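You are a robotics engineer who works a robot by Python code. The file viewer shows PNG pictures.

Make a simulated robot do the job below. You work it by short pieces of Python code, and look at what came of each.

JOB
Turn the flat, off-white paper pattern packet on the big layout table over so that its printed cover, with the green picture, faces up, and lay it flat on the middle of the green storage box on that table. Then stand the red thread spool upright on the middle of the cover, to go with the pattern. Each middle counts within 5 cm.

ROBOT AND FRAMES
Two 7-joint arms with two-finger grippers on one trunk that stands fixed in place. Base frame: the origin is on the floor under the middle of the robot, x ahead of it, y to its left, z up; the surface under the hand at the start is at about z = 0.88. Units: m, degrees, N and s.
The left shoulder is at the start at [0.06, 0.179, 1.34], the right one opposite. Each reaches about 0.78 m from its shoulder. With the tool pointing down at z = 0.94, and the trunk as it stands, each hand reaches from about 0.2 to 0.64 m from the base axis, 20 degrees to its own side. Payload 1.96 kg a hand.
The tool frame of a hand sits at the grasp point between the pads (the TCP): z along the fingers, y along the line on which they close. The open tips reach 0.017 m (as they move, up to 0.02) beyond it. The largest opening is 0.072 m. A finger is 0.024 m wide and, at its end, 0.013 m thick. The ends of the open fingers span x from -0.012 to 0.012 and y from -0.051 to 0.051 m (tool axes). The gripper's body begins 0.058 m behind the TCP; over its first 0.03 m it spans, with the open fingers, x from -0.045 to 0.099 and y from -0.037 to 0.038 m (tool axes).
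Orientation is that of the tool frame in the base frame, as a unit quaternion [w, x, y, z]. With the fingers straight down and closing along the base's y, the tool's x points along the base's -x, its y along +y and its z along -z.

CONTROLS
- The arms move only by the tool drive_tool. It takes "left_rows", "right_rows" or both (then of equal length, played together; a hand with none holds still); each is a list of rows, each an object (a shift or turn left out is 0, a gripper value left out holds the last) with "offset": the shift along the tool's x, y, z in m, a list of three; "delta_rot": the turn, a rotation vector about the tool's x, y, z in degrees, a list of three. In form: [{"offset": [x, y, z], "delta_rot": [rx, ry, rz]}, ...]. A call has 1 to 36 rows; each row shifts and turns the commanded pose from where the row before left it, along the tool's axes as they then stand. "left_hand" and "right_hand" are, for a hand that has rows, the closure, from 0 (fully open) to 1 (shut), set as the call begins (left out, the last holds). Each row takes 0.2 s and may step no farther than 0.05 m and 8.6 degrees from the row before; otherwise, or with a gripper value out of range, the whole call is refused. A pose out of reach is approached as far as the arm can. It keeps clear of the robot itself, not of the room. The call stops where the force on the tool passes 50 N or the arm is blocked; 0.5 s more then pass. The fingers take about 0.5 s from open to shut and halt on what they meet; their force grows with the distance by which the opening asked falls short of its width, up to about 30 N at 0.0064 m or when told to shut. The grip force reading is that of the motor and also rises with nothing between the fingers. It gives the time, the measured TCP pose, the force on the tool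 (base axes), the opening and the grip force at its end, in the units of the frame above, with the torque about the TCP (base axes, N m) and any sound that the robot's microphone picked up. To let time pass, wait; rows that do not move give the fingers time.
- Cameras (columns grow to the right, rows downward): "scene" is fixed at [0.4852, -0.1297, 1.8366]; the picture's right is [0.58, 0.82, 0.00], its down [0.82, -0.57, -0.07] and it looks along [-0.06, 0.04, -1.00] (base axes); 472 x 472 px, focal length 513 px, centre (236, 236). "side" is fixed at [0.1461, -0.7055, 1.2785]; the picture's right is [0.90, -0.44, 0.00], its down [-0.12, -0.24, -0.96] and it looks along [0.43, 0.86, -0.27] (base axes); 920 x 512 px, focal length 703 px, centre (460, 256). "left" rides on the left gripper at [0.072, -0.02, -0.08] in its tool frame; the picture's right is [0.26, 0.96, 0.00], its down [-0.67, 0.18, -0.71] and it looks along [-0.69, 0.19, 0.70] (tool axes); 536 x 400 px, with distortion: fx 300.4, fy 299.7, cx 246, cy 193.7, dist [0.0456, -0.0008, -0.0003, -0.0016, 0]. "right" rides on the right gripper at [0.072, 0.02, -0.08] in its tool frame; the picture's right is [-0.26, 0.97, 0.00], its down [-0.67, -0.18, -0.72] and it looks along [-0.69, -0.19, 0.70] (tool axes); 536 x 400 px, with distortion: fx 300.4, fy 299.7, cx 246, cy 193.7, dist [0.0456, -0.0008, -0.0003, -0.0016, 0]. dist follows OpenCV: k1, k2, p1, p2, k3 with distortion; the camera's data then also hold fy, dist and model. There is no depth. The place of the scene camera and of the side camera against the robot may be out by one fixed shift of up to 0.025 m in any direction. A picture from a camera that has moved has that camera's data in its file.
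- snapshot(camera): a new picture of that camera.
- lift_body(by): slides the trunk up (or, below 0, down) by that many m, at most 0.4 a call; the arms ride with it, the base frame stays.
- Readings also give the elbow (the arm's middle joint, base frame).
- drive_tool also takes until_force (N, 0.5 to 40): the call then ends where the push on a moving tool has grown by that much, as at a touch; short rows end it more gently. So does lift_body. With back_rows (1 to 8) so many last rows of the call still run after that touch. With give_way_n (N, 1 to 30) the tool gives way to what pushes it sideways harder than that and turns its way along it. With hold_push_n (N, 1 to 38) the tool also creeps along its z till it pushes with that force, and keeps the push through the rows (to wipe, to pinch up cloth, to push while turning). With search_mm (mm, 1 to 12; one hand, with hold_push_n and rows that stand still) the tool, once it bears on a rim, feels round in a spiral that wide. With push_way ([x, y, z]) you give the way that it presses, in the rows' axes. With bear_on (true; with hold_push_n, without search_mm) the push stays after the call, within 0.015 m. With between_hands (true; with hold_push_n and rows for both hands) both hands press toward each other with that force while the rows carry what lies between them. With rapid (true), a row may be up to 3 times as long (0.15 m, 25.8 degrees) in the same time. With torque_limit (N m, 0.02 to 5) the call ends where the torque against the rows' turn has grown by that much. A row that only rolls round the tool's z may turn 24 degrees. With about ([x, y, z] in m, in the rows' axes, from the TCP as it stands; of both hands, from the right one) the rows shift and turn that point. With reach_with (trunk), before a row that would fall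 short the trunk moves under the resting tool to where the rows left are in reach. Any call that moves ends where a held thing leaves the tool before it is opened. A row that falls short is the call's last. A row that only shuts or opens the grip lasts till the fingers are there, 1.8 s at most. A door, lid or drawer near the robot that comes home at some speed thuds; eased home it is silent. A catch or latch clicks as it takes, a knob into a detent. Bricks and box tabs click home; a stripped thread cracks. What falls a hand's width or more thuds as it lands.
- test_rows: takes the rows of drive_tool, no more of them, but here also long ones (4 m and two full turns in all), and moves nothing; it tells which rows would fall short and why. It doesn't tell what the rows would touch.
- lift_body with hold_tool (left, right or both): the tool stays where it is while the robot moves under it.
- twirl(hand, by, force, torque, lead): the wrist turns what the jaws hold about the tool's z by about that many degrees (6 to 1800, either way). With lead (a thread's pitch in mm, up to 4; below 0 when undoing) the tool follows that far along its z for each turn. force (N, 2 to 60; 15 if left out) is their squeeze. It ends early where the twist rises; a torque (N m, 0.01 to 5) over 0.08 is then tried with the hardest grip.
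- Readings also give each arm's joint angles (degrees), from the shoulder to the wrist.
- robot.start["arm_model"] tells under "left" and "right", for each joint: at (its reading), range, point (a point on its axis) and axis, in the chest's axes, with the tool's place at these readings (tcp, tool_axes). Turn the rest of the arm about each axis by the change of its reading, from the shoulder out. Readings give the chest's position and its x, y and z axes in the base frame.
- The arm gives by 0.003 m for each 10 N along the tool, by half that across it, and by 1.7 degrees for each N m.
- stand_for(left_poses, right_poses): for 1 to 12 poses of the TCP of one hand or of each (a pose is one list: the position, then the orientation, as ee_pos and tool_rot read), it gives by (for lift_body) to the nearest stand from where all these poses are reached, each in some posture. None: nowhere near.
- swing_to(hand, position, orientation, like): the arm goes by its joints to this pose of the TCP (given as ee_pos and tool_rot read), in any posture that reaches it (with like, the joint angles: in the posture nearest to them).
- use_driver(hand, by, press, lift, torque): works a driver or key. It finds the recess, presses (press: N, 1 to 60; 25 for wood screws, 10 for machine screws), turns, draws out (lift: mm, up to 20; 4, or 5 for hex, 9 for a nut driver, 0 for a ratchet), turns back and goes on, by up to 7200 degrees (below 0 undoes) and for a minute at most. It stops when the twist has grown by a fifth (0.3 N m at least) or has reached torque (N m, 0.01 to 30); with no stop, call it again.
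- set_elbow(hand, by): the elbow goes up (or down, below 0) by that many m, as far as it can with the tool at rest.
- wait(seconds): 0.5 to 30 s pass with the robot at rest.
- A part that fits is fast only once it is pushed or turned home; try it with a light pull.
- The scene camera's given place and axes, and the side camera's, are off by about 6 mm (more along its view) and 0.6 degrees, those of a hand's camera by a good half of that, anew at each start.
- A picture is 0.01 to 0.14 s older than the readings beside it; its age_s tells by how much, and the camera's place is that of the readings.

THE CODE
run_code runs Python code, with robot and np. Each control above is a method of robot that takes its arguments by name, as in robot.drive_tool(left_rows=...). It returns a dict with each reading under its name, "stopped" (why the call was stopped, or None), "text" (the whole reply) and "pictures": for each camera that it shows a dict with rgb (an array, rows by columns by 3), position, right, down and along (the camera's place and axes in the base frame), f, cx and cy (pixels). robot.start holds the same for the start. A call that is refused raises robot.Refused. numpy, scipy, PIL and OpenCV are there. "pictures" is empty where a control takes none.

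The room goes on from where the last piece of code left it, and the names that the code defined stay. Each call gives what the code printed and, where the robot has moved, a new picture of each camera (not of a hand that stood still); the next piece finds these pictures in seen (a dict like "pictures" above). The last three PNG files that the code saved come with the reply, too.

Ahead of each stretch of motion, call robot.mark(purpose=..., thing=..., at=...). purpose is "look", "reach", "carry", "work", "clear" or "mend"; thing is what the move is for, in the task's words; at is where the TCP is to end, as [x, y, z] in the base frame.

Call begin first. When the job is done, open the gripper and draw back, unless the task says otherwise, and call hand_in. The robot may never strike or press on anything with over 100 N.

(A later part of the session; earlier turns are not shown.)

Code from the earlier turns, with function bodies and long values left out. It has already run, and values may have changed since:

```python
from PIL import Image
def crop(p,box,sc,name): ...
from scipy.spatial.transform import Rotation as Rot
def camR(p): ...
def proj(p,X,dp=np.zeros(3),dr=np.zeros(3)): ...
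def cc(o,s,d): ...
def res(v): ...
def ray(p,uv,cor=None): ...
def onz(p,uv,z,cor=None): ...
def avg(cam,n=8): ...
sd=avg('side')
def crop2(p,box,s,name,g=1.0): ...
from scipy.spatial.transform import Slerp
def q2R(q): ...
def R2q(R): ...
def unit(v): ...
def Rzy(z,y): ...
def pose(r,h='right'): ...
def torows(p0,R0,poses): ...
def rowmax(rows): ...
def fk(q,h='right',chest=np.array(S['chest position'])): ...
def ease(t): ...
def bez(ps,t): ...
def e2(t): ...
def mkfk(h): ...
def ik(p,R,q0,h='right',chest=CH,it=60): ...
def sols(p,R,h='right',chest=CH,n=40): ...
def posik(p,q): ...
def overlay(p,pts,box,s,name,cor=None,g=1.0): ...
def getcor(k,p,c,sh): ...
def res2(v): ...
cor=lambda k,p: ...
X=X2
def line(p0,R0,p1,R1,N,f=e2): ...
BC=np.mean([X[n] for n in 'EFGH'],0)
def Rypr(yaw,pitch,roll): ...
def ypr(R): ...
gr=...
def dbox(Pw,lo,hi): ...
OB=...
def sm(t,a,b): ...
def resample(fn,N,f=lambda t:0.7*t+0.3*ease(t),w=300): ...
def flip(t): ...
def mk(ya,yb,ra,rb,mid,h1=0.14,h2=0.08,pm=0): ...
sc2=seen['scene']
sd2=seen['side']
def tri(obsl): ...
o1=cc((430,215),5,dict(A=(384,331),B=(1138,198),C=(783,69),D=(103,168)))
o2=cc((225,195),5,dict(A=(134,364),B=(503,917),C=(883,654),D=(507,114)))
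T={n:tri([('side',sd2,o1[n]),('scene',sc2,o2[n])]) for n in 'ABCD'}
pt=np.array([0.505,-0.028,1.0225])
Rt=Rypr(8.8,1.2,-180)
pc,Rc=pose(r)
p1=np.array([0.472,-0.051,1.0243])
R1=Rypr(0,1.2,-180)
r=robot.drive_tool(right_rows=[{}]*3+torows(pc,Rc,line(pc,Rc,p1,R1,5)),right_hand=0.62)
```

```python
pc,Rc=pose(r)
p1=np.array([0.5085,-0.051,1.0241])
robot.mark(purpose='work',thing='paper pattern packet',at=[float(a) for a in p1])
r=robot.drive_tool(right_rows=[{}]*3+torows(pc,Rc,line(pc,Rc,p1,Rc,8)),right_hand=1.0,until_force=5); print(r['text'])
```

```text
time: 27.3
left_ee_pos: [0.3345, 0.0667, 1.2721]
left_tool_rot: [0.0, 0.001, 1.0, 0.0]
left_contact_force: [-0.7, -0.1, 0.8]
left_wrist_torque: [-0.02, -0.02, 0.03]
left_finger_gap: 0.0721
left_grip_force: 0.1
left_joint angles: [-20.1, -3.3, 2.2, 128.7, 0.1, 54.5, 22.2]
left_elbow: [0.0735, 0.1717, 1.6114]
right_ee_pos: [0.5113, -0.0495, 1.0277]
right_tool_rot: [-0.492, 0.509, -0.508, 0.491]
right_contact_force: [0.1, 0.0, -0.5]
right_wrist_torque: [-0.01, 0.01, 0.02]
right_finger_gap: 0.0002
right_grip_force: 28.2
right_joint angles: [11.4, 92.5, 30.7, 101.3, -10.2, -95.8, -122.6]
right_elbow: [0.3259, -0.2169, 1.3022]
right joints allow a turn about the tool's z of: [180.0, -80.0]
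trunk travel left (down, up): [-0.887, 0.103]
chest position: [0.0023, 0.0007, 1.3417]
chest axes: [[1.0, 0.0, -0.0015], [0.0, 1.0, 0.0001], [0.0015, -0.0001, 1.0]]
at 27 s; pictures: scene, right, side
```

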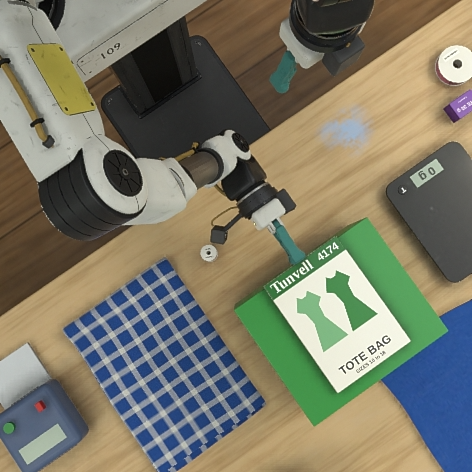

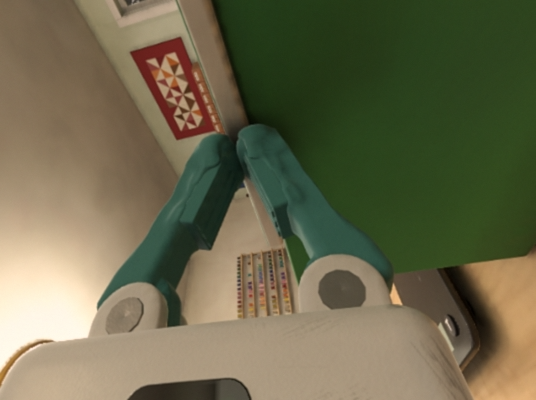

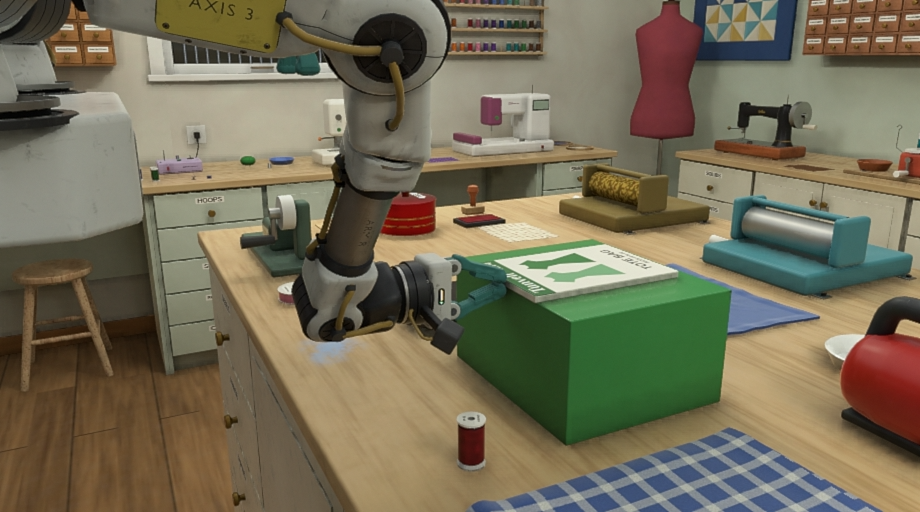

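```python
sc3=seen['scene']; sd3=seen['side']
crop2(sc3,(225,210,455,440),4,'a.png')
pc,Rc=pose(r)
SP=np.array([0.4262,-0.1632,0.909]); Rs=Rypr(8,65,-90); zs=Rs.apply([0,0,1])
ps=SP-0.006*zs; pspre=ps-0.06*zs
pb=pc+[-0.028,-0.004,0.004]; Rb=Rypr(0,5,-176)
pathA=line(pc,Rc,pb,Rb,3)
sl=Slerp([0,1],Rot.concatenate([Rb,Rs]))
pathB=resample(lambda t:(bez([pb,pb+[-0.04,-0.02,0.005],pspre-0.045*zs,pspre],t),sl(t)),17)
pq=np.array([0.628,-0.05,1.028+0.027])-0.006*zs
pathC=resample(lambda t:(bez([ps,ps+[0,0,0.2],pq+[-0.1,-0.05,0.09],pq+[0,0,0.07],pq+[0,0,0.015]],t),Rs),16)
q=np.array(r['right_joint angles'])
fin=np.array([[x,y,0.02] for x in(-0.012,0.012) for y in(-0.045,0.045)])
for p,R in pathA+pathB+[(ps,Rs)]+pathC:
    q,e=ik(p,R,q); W=p+R.apply(np.vstack([gr,fin])); print(p.round(3),q.round(0),round(e,1),[round(float(dbox(W,*v)),3) for k,v in OB.items()])
print(rowmax(torows(pb,Rb,pathB)))
print(robot.test_rows(right_rows=torows(pc,Rc,pathA[-1:]+pathB+[(ps,Rs)]+pathC))['text'])
```

```text
[ 0.503 -0.051  1.029] [  13.   91.   31.  104.  -10.  -96. -122.] 0.0 [0.008, 0.06, 0.098, 0.172]
[ 0.492 -0.052  1.031] [  14.   91.   32.  107.  -10.  -97. -121.] 0.0 [0.021, 0.061, 0.099, 0.165]
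[ 0.483 -0.054  1.032] [  14.   90.   32.  109.  -10.  -97. -121.] 0.0 [0.03, 0.061, 0.099, 0.16]
[ 0.478 -0.057  1.032] [  16.   90.   34.  112.   -8.  -97. -119.] 0.0 [0.037, 0.061, 0.099, 0.148]
[ 0.471 -0.061  1.032] [  19.   90.   35.  114.   -6.  -97. -118.] 0.0 [0.044, 0.063, 0.098, 0.135]
[ 0.464 -0.067  1.032] [  21.   90.   37.  117.   -4.  -96. -116.] 0.0 [0.053, 0.068, 0.097, 0.123]
[ 0.456 -0.074  1.031] [  24.   90.   39.  119.   -2.  -95. -114.] 0.0 [0.062, 0.075, 0.095, 0.112]
[ 0.448 -0.083  1.029] [  27.   90.   40.  122.   -1.  -94. -112.] 0.0 [0.066, 0.084, 0.094, 0.103]
[ 0.44  -0.092  1.027] [  31.   90.   41.  124.    1.  -92. -110.] 0.0 [0.068, 0.08, 0.092, 0.097]
[ 0.432 -0.102  1.024] [  35.   90.   42.  127.    3.  -90. -108.] 0.0 [0.071, 0.074, 0.09, 0.096]
[ 0.424 -0.112  1.02 ] [  39.   90.   43.  129.    5.  -87. -106.] 0.0 [0.074, 0.067, 0.087, 0.1]
[ 0.416 -0.122  1.016] [  43.   90.   44.  131.    7.  -84. -104.] 0.0 [0.078, 0.061, 0.085, 0.109]
[ 0.41  -0.132  1.011] [  47.   89.   45.  132.    9.  -80. -102.] 0.0 [0.083, 0.055, 0.082, 0.106]
[ 0.404 -0.142  1.005] [  51.   89.   45.  133.   12.  -75. -100.] 0.0 [0.089, 0.051, 0.079, 0.106]
[ 0.4  -0.15  1.  ] [  55.   89.   46.  133.   14.  -71. -100.] 0.0 [0.094, 0.048, 0.076, 0.11]
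[ 0.397 -0.157  0.993] [ 58.  89.  47. 133.  18. -66. -99.] 0.0 [0.1, 0.045, 0.073, 0.118]
[ 0.395 -0.162  0.987] [ 60.  89.  48. 132.  22. -61. -99.] 0.0 [0.104, 0.043, 0.07, 0.128]
[ 0.395 -0.165  0.981] [ 62.  89.  48. 130.  26. -57. -99.] 0.0 [0.107, 0.041, 0.066, 0.139]
[ 0.396 -0.167  0.974] [  63.   89.   49.  128.   30.  -53. -100.] 0.0 [0.109, 0.038, 0.063, 0.15]
[ 0.399 -0.167  0.969] [  64.   90.   49.  126.   34.  -50. -100.] 0.0 [0.109, 0.036, 0.061, 0.16]
[ 0.424 -0.164  0.914] [  58.   98.   46.  113.   31.  -46. -101.] 0.0 [0.084, 0.027, 0.006, 0.185]
[ 0.424 -0.163  0.933] [  59.   95.   48.  116.   33.  -46. -101.] 0.0 [0.083, 0.027, 0.025, 0.174]
[ 0.425 -0.163  0.954] [  59.   92.   50.  119.   36.  -47. -102.] 0.0 [0.082, 0.028, 0.045, 0.162]
[ 0.428 -0.161  0.976] [  60.   89.   52.  121.   40.  -48. -103.] 0.0 [0.079, 0.035, 0.068, 0.151]
[ 0.432 -0.158  1.   ] [  60.   85.   55.  124.   45.  -49. -104.] 0.0 [0.074, 0.053, 0.092, 0.141]
[ 0.44  -0.154  1.025] [  59.   82.   59.  125.   50.  -50. -105.] 0.0 [0.066, 0.074, 0.116, 0.134]
[ 0.45  -0.148  1.049] [  59.   79.   62.  125.   56.  -50. -107.] 0.0 [0.057, 0.097, 0.141, 0.128]
[ 0.463 -0.14   1.071] [  57.   77.   66.  123.   61.  -51. -109.] 0.0 [0.056, 0.121, 0.163, 0.122]
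[ 0.481 -0.13   1.091] [  55.   76.   69.  120.   67.  -52. -112.] 0.0 [0.063, 0.144, 0.183, 0.115]
[ 0.501 -0.118  1.106] [  51.   75.   71.  116.   71.  -54. -115.] 0.0 [0.068, 0.165, 0.198, 0.106]
[ 0.523 -0.105  1.116] [  47.   76.   72.  110.   75.  -55. -118.] 0.0 [0.074, 0.184, 0.208, 0.097]
[ 0.546 -0.093  1.122] [  43.   77.   73.  103.   77.  -55. -120.] 0.0 [0.079, 0.2, 0.213, 0.088]
[ 0.569 -0.08   1.122] [  38.   78.   73.   96.   79.  -56. -123.] 0.0 [0.08, 0.215, 0.214, 0.088]
[ 0.59  -0.069  1.117] [  33.   80.   72.   89.   80.  -56. -126.] 0.0 [0.075, 0.219, 0.209, 0.094]
[ 0.608 -0.059  1.108] [  29.   83.   72.   82.   80.  -56. -129.] 0.0 [0.065, 0.217, 0.199, 0.104]
[ 0.621 -0.053  1.093] [  26.   85.   71.   76.   80.  -55. -131.] 0.0 [0.051, 0.209, 0.185, 0.112]
[ 0.625 -0.05   1.075] [  24.   87.   70.   74.   79.  -53. -131.] 0.0 [0.033, 0.196, 0.167, 0.115]
(17, np.float64(0.01341401686347807), np.float64(6.3701724098021115))
every row is in reach
at 27 s; pictures: scene, side, a.png
```

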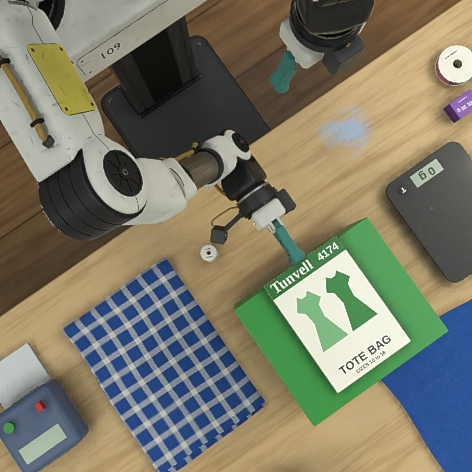

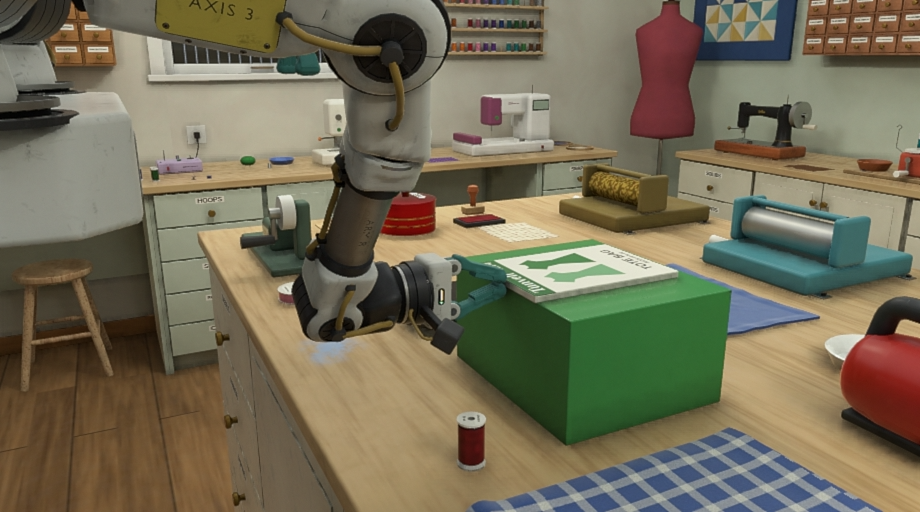

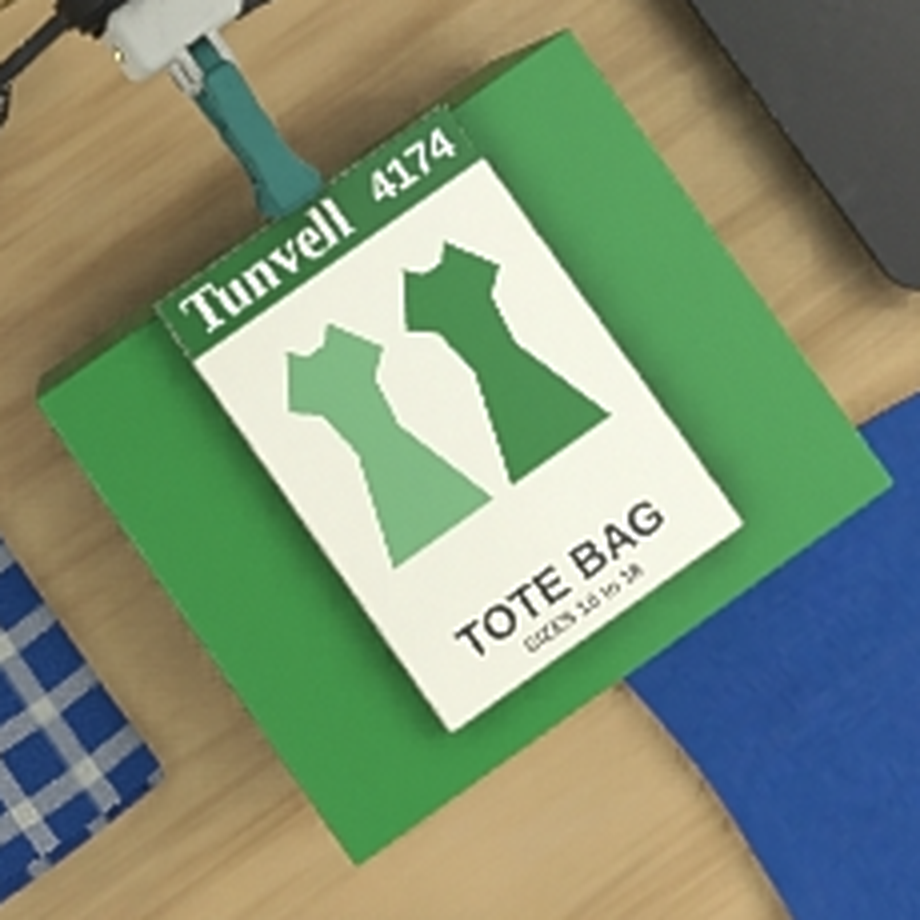

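```python
o=cc((225,210),4,dict(A=(156,306),B=(451,734),C=(744,523),D=(446,103)))
PC=np.mean([onz(sc3,v,1.027,cor('scene',sc3)) for v in o.values()],0); print('packet middle',PC,'off box middle',(PC-BC)[:2])
robot.mark(purpose='clear',thing='paper pattern packet',at=[float(a) for a in pb])
r=robot.drive_tool(right_rows=torows(pc,Rc,pathA)); print(r['stopped'],r['right_ee_pos'])
robot.mark(purpose='reach',thing='red thread spool',at=[float(a) for a in ps])
pc,Rc=pose(r)
r=robot.drive_tool(right_rows=torows(pc,Rc,pathB),right_hand=0.15); print(r['text'])
```

```text
packet middle [ 0.6256 -0.0505  1.027 ] off box middle [-0.0134  0.0001]
None [0.4819, -0.0544, 1.0288]
time: 32.9
left_ee_pos: [0.334, 0.065, 1.272]
left_tool_rot: [0.0, 0.001, 1.0, 0.0]
left_contact_force: [0.1, 0.6, -0.1]
left_wrist_torque: [0.01, 0.0, 0.01]
left_finger_gap: 0.0721
left_grip_force: 0.0
left_joint angles: [-20.1, -3.3, 2.1, 128.6, 0.1, 54.6, 22.2]
left_elbow: [0.0735, 0.1717, 1.6114]
right_ee_pos: [0.3989, -0.1666, 0.9694]
right_tool_rot: [0.215, -0.067, 0.974, 0.015]
right_contact_force: [0.7, -0.5, -0.3]
right_wrist_torque: [0.01, 0.0, 0.01]
right_finger_gap: 0.0617
right_grip_force: 0.1
right_joint angles: [63.2, 89.4, 48.7, 126.1, 33.4, -49.3, -99.2]
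right_elbow: [0.2073, -0.4085, 1.3236]
right joints allow a turn about the tool's z of: [140.0, -230.0]
trunk travel left (down, up): [-0.887, 0.103]
chest position: [0.0022, -0.001, 1.3424]
chest axes: [[1.0, 0.0, -0.0012], [0.0, 1.0, 0.0007], [0.0012, -0.0007, 1.0]]
at 33 s; pictures: scene, right, side
```

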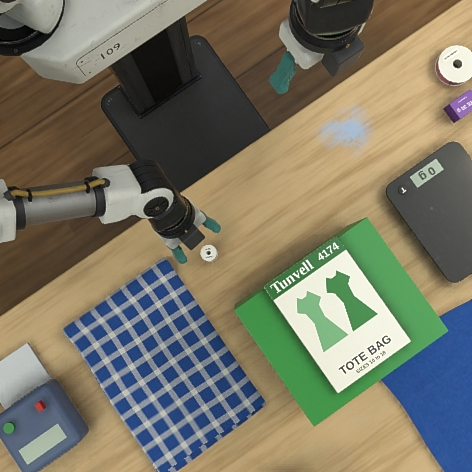

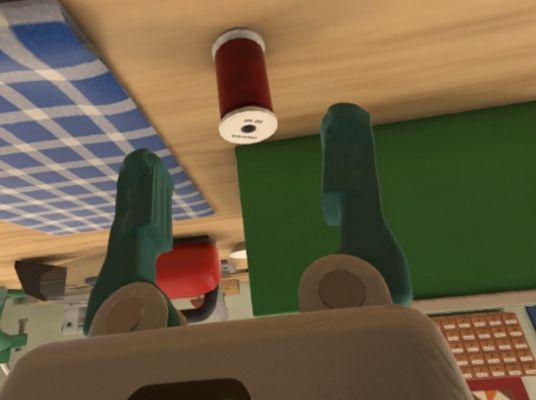

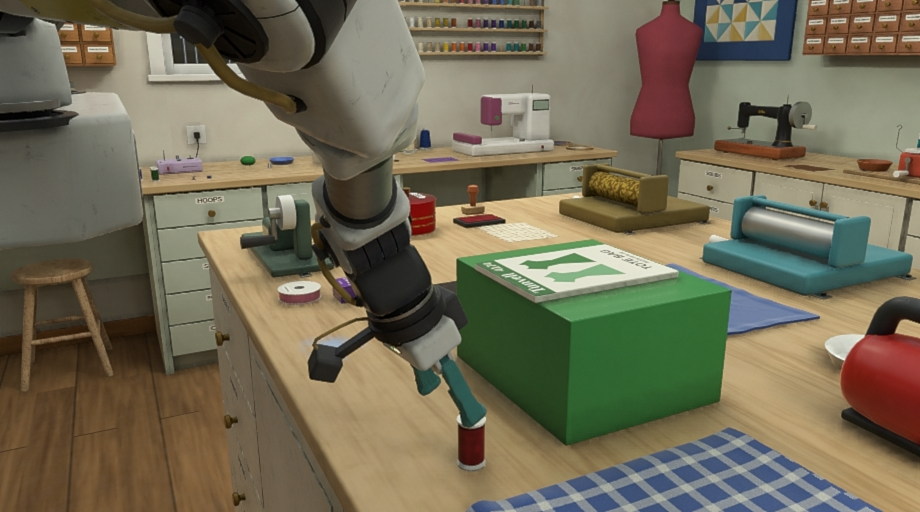

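```python
pr6=seen['right']; pc,Rc=pose(r)
g=r['right_finger_gap']/2
overlay(pr6,{'S':X['S'],'Sb':X['S']-[0,0,0.048],'l':pc+Rc.apply([0,g,0.012]),'r':pc+Rc.apply([0,-g,0.012])},(110,10,390,240),4,'a.png',cor('right',pr6),g=0.7)
s6=onz(pr6,(248.7,128.7),0.930,cor('right',pr6)); print(s6,Rc.inv().apply(s6-pc),Rc.inv().apply(X['S']-pc))
overlay(seen['scene'],{'S':X['S'],'l':pc+Rc.apply([0,g+0.007,0.017]),'r':pc+Rc.apply([0,-g-0.007,0.017])},(150,200,250,280),10,'b.png',cor('scene',sc3))
```

```text
[ 0.4248 -0.1648  0.93  ] [-0.0069 -0.0018  0.0466] [-0.0082 -0.0004  0.0483]
at 33 s; pictures: a.png, b.png
```

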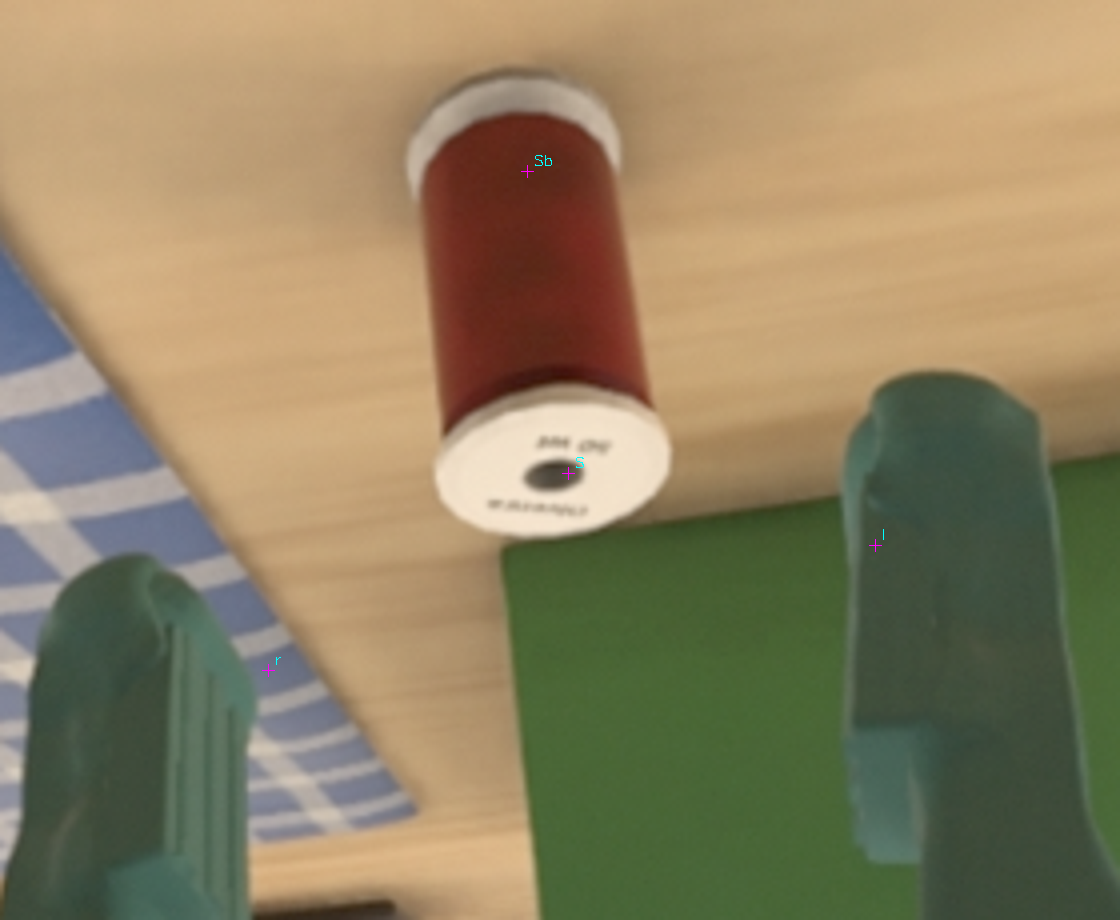

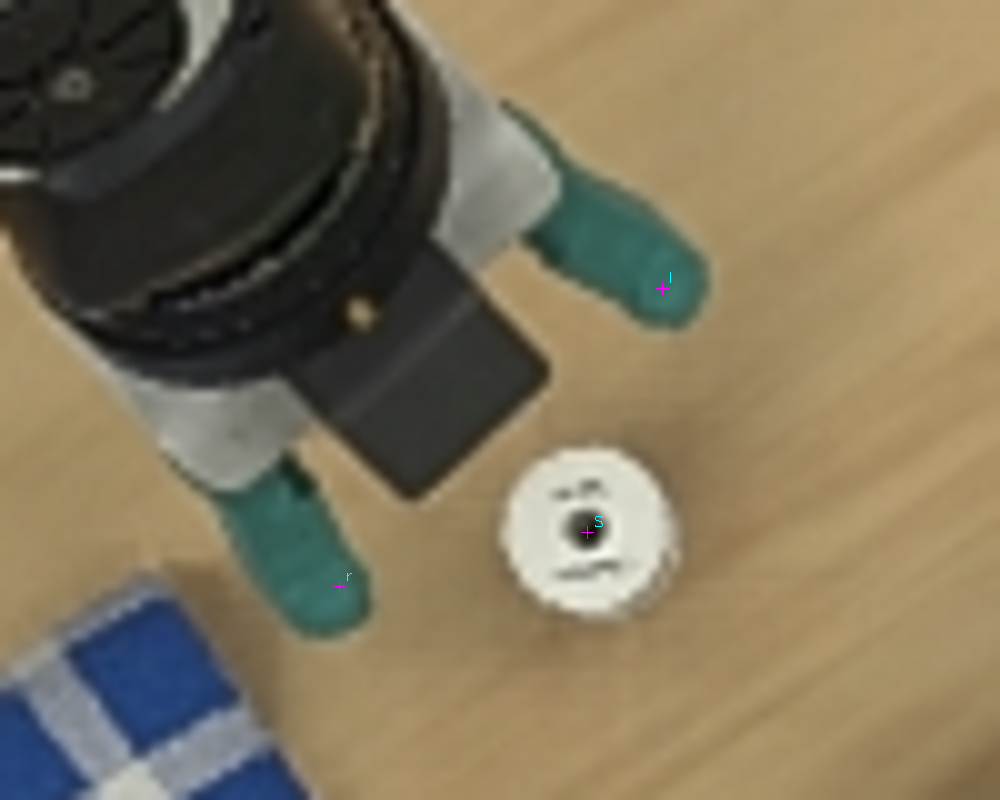

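```python
ps=np.array([0.4255,-0.1634,0.909])-0.006*zs
r=robot.drive_tool(right_rows=torows(pc,Rc,line(pc,Rc,ps,Rs,6))); print(r['stopped'],r['right_ee_pos'],ps,r['right_contact_force'])
if r['stopped'] is None and np.linalg.norm(np.array(r['right_ee_pos'])-ps)<0.004:
    r=robot.drive_tool(right_rows=[{}]*3,right_hand=0.75); print(r['text'])
```

```text
None [0.4216, -0.1646, 0.914] [ 0.423  -0.1638  0.9144] [-0.2, 1.1, -0.2]
time: 35.7
left_ee_pos: [0.3338, 0.0651, 1.2721]
left_tool_rot: [0.0, 0.001, 1.0, 0.0]
left_contact_force: [-0.4, 1.0, -0.3]
left_mean force: [0.01, 0.19, 0.11]
left_wrist_torque: [-0.01, 0.03, -0.02]
left_finger_gap: 0.0721
left_grip_force: 0.0
left_joint angles: [-20.1, -3.4, 2.1, 128.6, 0.1, 54.8, 22.2]
left_elbow: [0.0783, 0.1714, 1.614]
right_ee_pos: [0.4211, -0.1641, 0.9142]
right_tool_rot: [0.215, -0.068, 0.974, 0.015]
right_contact_force: [0.4, -0.3, -0.1]
right_mean force: [0.14, -0.25, -0.1]
right_wrist_torque: [-0.02, -0.01, 0.03]
right_finger_gap: 0.0287
right_grip_force: 27.5
right_joint angles: [58.3, 98.0, 45.9, 113.0, 30.0, -45.7, -100.4]
right_elbow: [0.2197, -0.3894, 1.2807]
right joints allow a turn about the tool's z of: [110.0, -220.0]
trunk travel left (down, up): [-0.887, 0.103]
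chest position: [0.0021, -0.0009, 1.3406]
chest axes: [[1.0, 0.0, -0.0013], [0.0, 1.0, 0.0007], [0.0013, -0.0007, 1.0]]
at 36 s; pictures: scene, right, side
```

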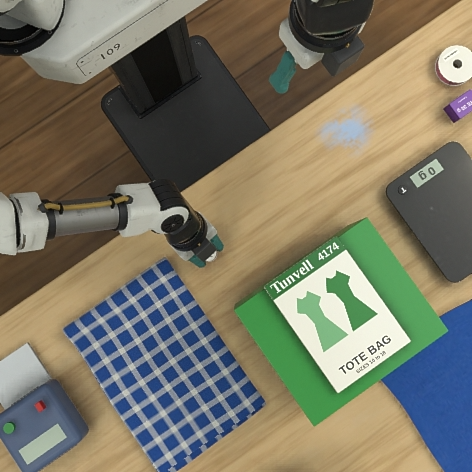

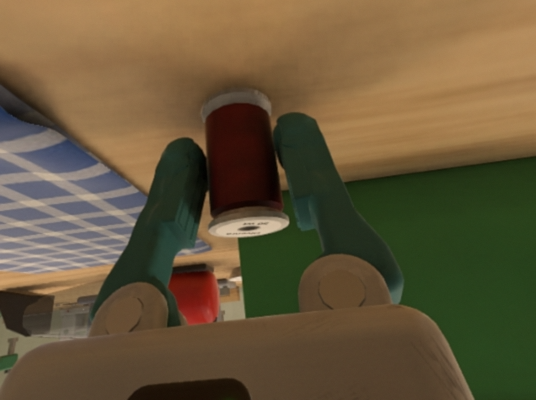

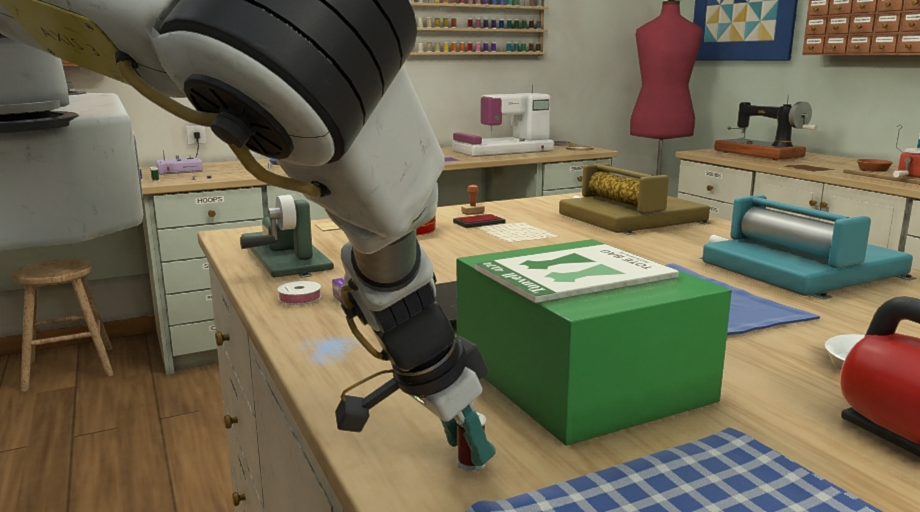

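```python
pc,Rc=pose(r); pr7=seen['right']
pq=np.array([PC[0]-0.0042,PC[1]-0.0007,pc[2]+0.146])
pathC=resample(lambda t:(bez([pc,pc+[0,0,0.19],pq+[-0.1,-0.05,0.08],pq+[0,0,0.06],pq+[0,0,0.015]],t),Rc),17,e2)
rows=torows(pc,Rc,pathC); print(rowmax(rows), min(dbox(np.array([p+[0.02,0,-0.034]]),[0.525,-0.181,0.88],[0.749,0.08,1.027]) for p,R in pathC[:-3]))
robot.mark(purpose='carry',thing='red thread spool',at=[float(a) for a in pq])
r=robot.drive_tool(right_rows=rows); print(r['text'])
```

```text
(17, np.float64(0.027565980532983748), np.float64(0.0)) 0.0346017933684763
time: 39.6
left_ee_pos: [0.3295, 0.066, 1.273]
left_tool_rot: [0.001, 0.001, 1.0, 0.0]
left_contact_force: [0.3, 0.7, 0.6]
left_wrist_torque: [-0.01, 0.01, 0.03]
left_finger_gap: 0.0721
left_grip_force: 0.0
left_joint angles: [-19.2, -3.1, 3.0, 128.6, 0.2, 54.4, 22.1]
left_elbow: [0.0754, 0.1701, 1.6118]
right_ee_pos: [0.6159, -0.0485, 1.0871]
right_tool_rot: [0.221, -0.067, 0.973, 0.016]
right_contact_force: [-6.5, -0.9, 25.7]
right_wrist_torque: [-0.04, -0.08, 0.01]
right_finger_gap: 0.0287
right_grip_force: 27.8
right_joint angles: [25.1, 86.0, 69.8, 76.5, 78.5, -53.4, -129.1]
right_elbow: [0.3183, -0.2619, 1.3498]
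right joints allow a turn about the tool's z of: [310.0, -40.0]
trunk travel left (down, up): [-0.887, 0.103]
chest position: [-0.0032, -0.0009, 1.3418]
chest axes: [[1.0, -0.0001, 0.0026], [0.0001, 1.0, 0.0004], [-0.0026, -0.0004, 1.0]]
at 40 s; pictures: scene, right, left, side
```

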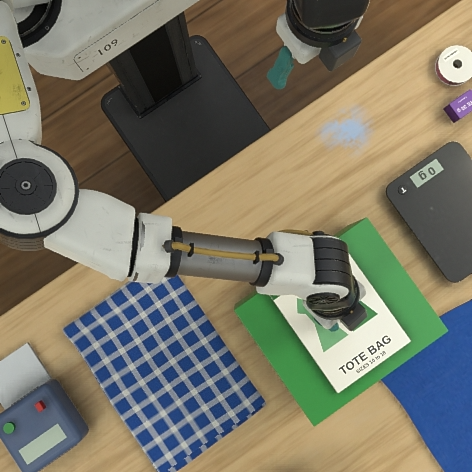

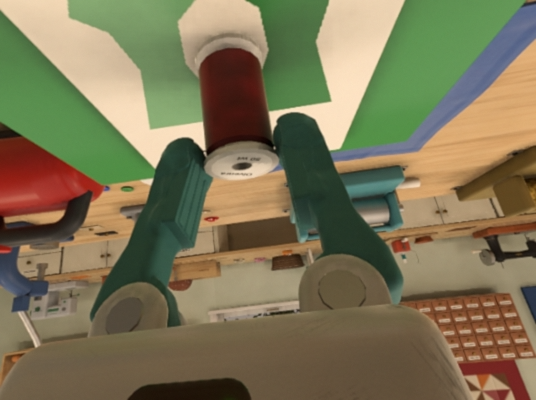

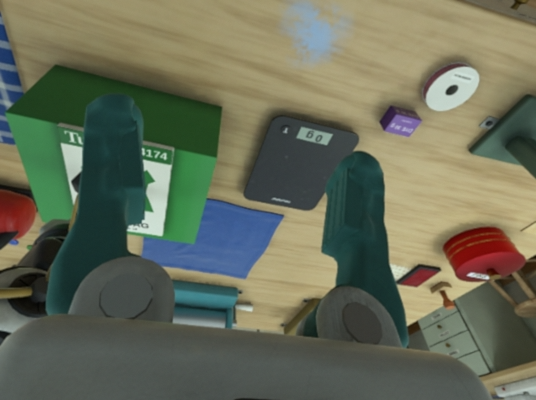

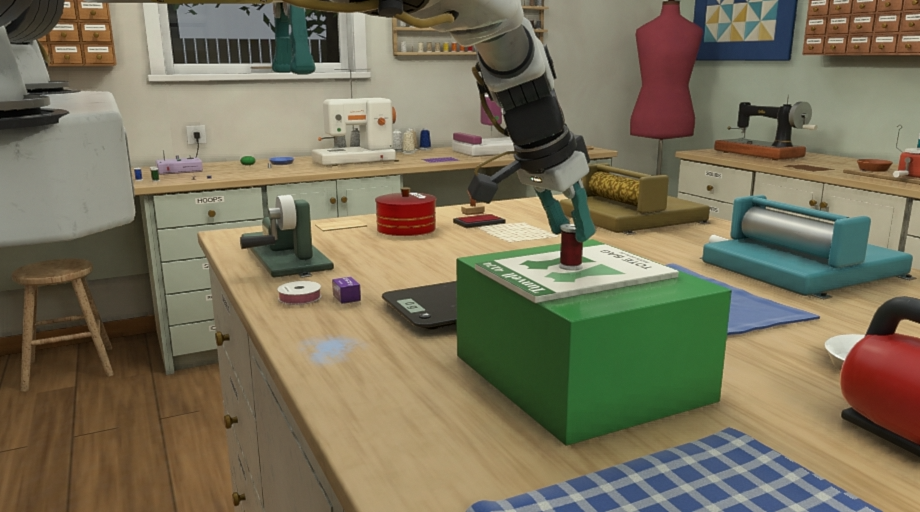

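```python
sd4=seen['side']; pr8=seen['right']; pc2,Rc2=pose(r)
print('commanded',pathC[-1][0],'measured',pc2,(Rc2*Rc.inv()).as_rotvec(degrees=True))
crop2(sd4,(530,190,620,285),10,'a.png',0.7)
im=np.hstack([pr7['rgb'][20:270,150:340],pr8['rgb'][20:270,150:340]])
crop2({'rgb':im},(0,0,380,250),3,'b.png',0.6)
```

```text
commanded [ 0.6214 -0.0512  1.0752] measured [ 0.6159 -0.0485  1.0871] [ 0.1847 -0.6848 -0.0895]
at 40 s; pictures: a.png, b.png
```

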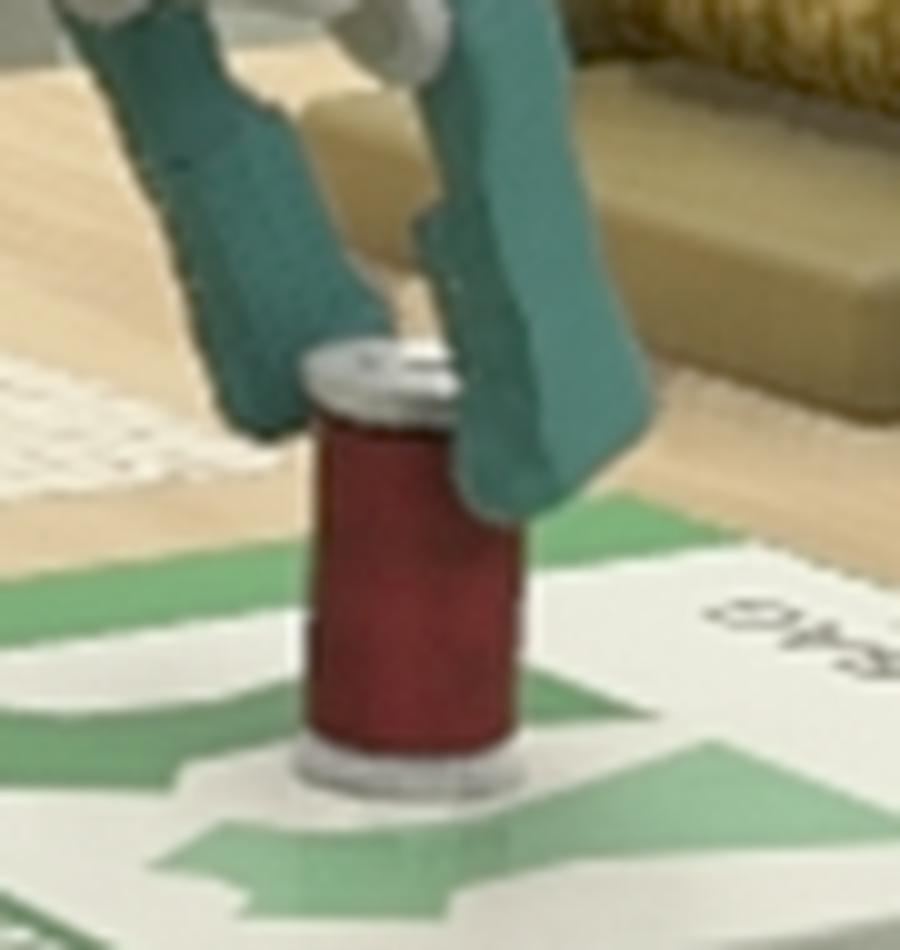

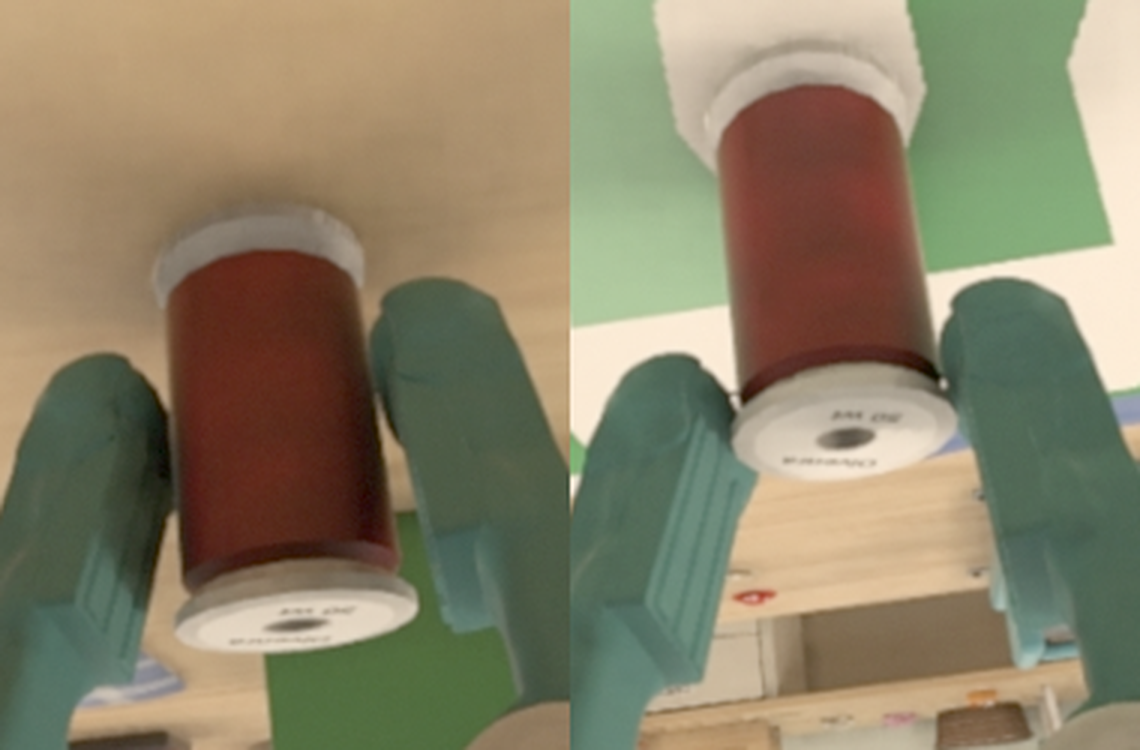

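```python
robot.mark(purpose='mend',thing='red thread spool',at=[float(a) for a in pc2])
r=robot.drive_tool(right_rows=torows(pc2,Rc,line(pc2,Rc,pc2+[-0.0045,0.0005,0.0098],Rc,3))+[{},{}]); print(r['text'])
```

```text
time: 40.7
left_ee_pos: [0.3335, 0.0654, 1.2725]
left_tool_rot: [0.0, 0.001, 1.0, 0.0]
left_contact_force: [-0.3, 0.6, -0.1]
left_mean force: [0.27, 0.15, 0.28]
left_wrist_torque: [-0.02, 0.01, 0.01]
left_finger_gap: 0.0721
left_grip_force: 0.1
left_joint angles: [-19.2, -3.4, 3.0, 128.7, 0.2, 54.7, 22.2]
left_elbow: [0.0786, 0.174, 1.6133]
right_ee_pos: [0.6179, -0.0486, 1.0865]
right_tool_rot: [0.216, -0.068, 0.974, 0.016]
right_contact_force: [-0.8, 0.0, 2.4]
right_mean force: [-1.09, -0.23, 4.18]
right_wrist_torque: [-0.02, -0.02, 0.0]
right_finger_gap: 0.0287
right_grip_force: 26.9
right_joint angles: [25.5, 85.3, 69.9, 77.5, 78.9, -54.0, -128.8]
right_elbow: [0.3201, -0.2647, 1.3521]
right joints allow a turn about the tool's z of: [310.0, -40.0]
trunk travel left (down, up): [-0.887, 0.103]
chest position: [0.0024, -0.0007, 1.3414]
chest axes: [[1.0, 0.0001, -0.0015], [-0.0001, 1.0, 0.0003], [0.0015, -0.0003, 1.0]]
at 41 s; pictures: scene, left, side
```

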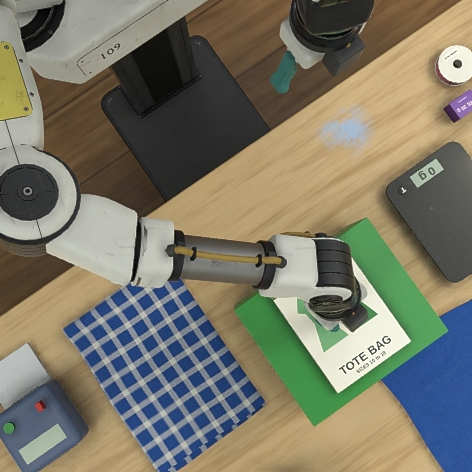

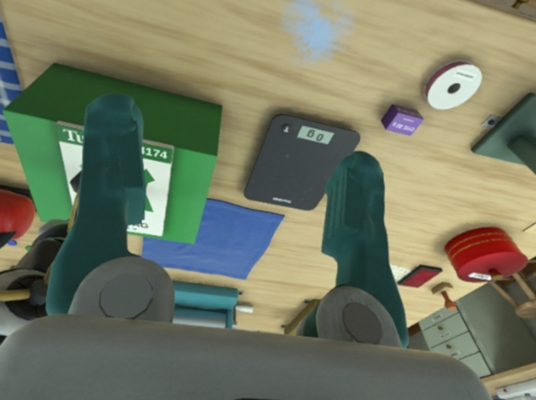

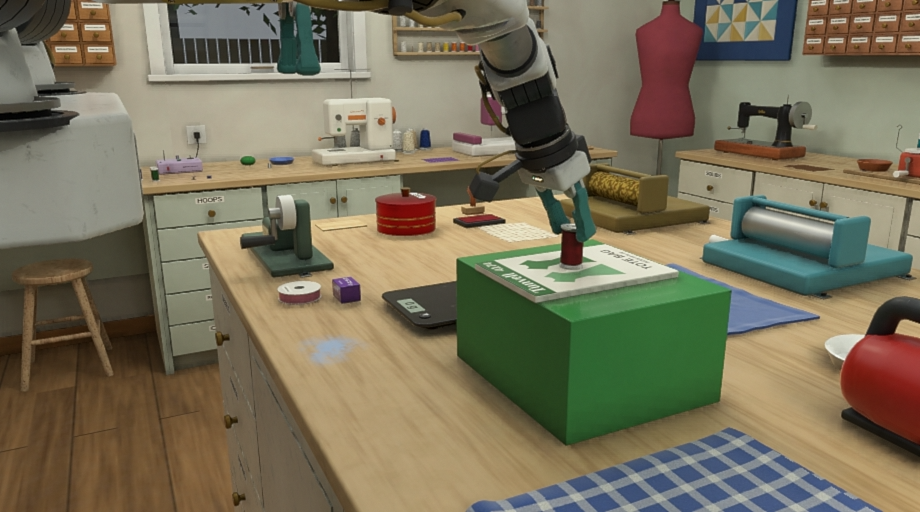

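```python
pc,Rc=pose(r); pe=np.array([0.53,-0.14,1.17])
path=resample(lambda t:(bez([pc,pc-0.07*zs,pe],t),Rc),9,e2); rows=torows(pc,Rc,path)
print(robot.test_rows(right_rows=rows)['text'])
robot.mark(purpose='clear',thing='red thread spool',at=[float(a) for a in pe])
r=robot.drive_tool(right_rows=[{}]*2,right_hand=0.0); print(r['right_finger_gap'],r['right_ee_pos'],r['stopped'])
if r['right_finger_gap']>0.055:
    r=robot.drive_tool(right_rows=rows); print(r['text'])
```

```text
every row is in reach
0.0713 [0.6179, -0.0499, 1.0845] None
time: 44.1
left_ee_pos: [0.3329, 0.0662, 1.2723]
left_tool_rot: [0.0, 0.001, 1.0, 0.0]
left_contact_force: [0.3, 0.2, -0.8]
left_wrist_torque: [0.0, 0.0, 0.03]
left_finger_gap: 0.0721
left_grip_force: 0.1
left_joint angles: [-19.2, -3.3, 3.0, 128.7, 0.2, 54.6, 22.2]
left_elbow: [0.0756, 0.174, 1.6127]
right_ee_pos: [0.5271, -0.1403, 1.169]
right_tool_rot: [0.216, -0.068, 0.974, 0.017]
right_contact_force: [-0.7, 0.0, 0.3]
right_wrist_torque: [-0.03, -0.01, -0.03]
right_finger_gap: 0.0713
right_grip_force: 0.0
right_joint angles: [55.1, 72.5, 79.3, 111.2, 82.4, -57.3, -126.8]
right_elbow: [0.2355, -0.3723, 1.4196]
right joints allow a turn about the tool's z of: [320.0, -40.0]
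trunk travel left (down, up): [-0.887, 0.103]
chest position: [0.0017, -0.001, 1.3422]
chest axes: [[1.0, 0.0, -0.0013], [0.0, 1.0, 0.0008], [0.0013, -0.0008, 1.0]]
at 44 s; pictures: scene, right, side
```

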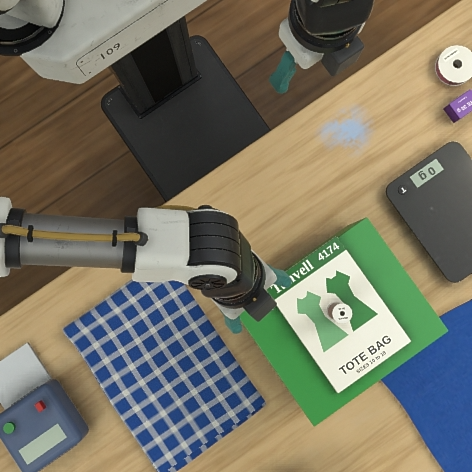

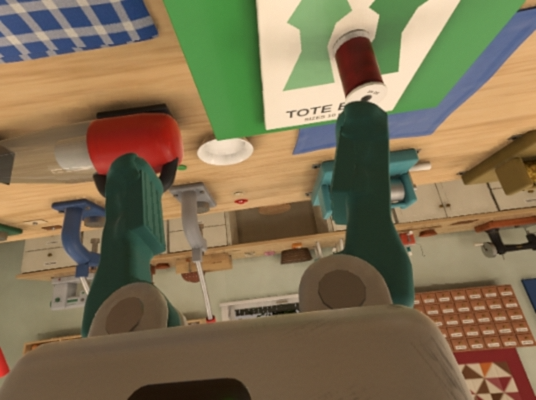

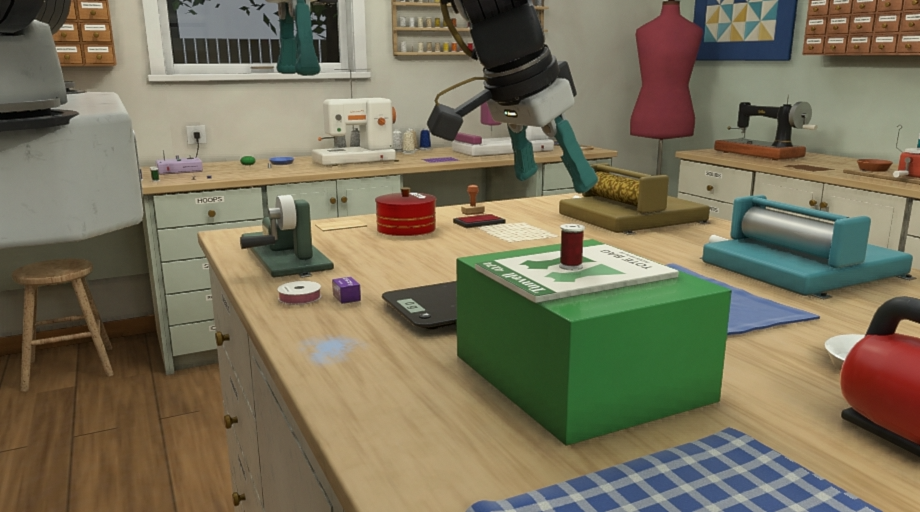

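```python
sc5=avg('scene',3); sd5=avg('side',3)
st=tri([('scene',sc5,(342.5,313.5)),('side',sd5,(572.5,228))]); print('spool top',st,'off cover middle',(st-PC)[:2],'cover off box middle',(PC-BC)[:2])
o=cc((225,210),4,dict(A=(156,306),B=(451,734),C=(744,523),D=(446,103)))
overlay(sc5,{**{n:onz(sc3,v,1.027,cor('scene',sc3)) for n,v in o.items()},**{n:X[n] for n in 'FGH'},'S':st},(225,210,455,440),4,'a.png',cor('scene',sc5))
d=np.abs(sd5['rgb'].astype(int)-sd['rgb'].astype(int)).max(2); Image.fromarray(np.clip(d*4,0,255).astype(np.uint8)).save('b.png')
crop2(sd5,(450,205,740,335),4,'c.png')
```

```text
spool top [ 0.6208 -0.0498  1.077 ] off cover middle [-0.0048  0.0008] cover off box middle [-0.0134  0.0001]
at 44 s; pictures: a.png, b.png, c.png
```

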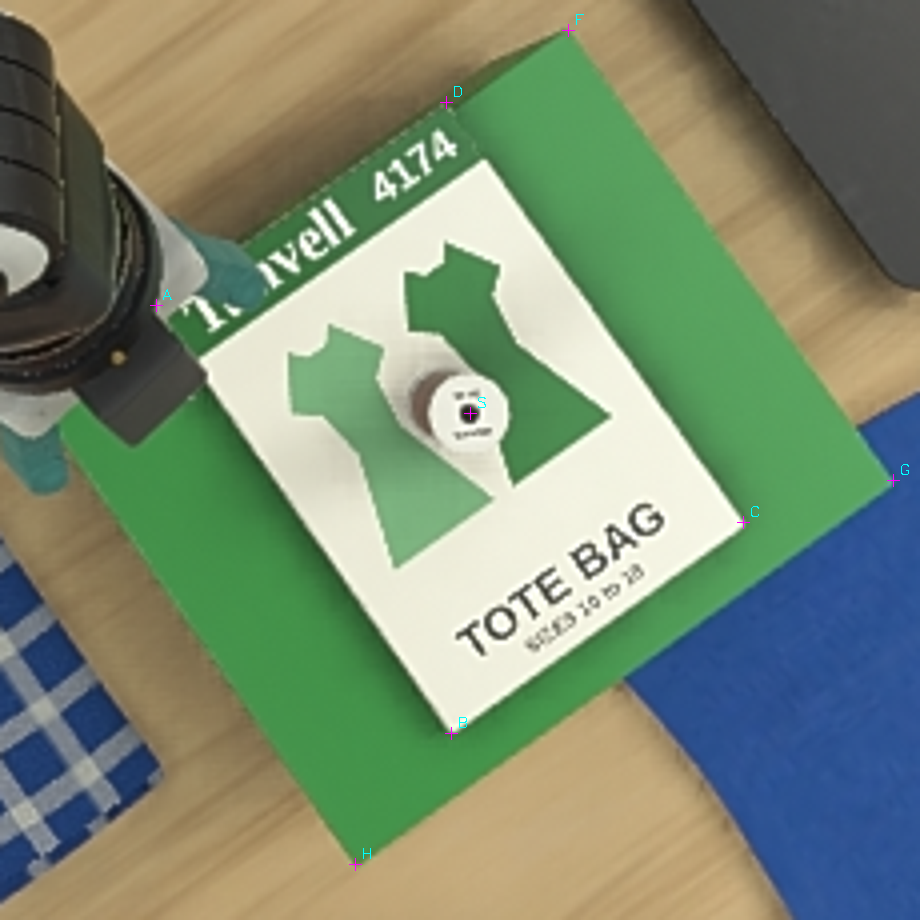

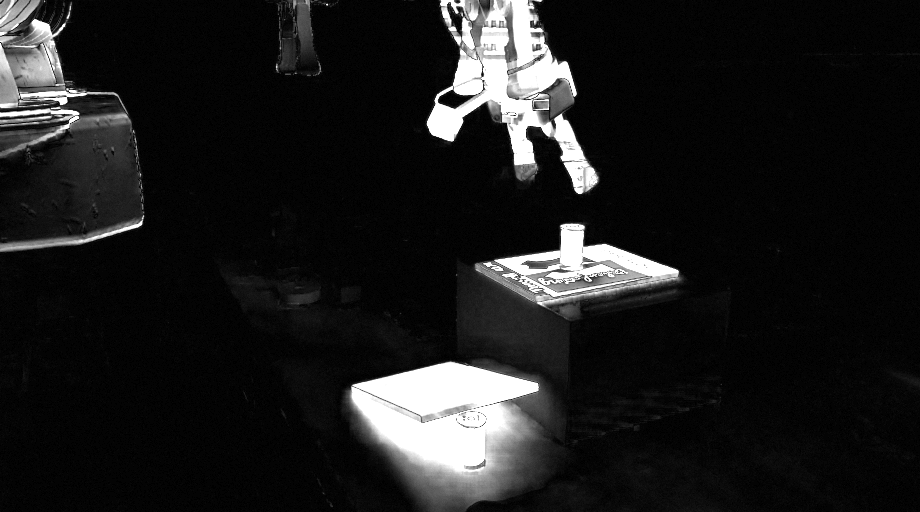

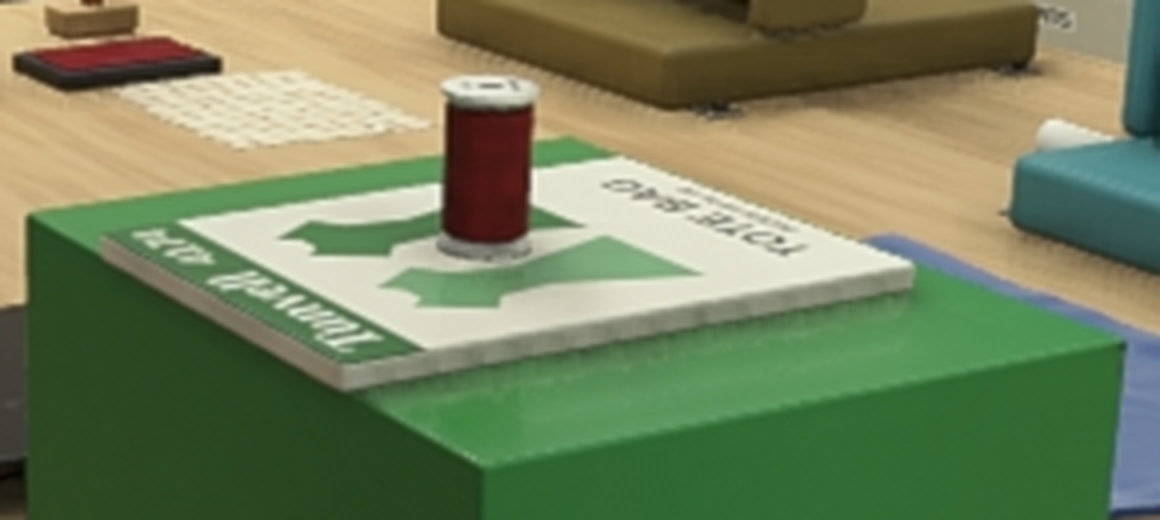

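Request:
hand_in()

```text
Handed in.
```

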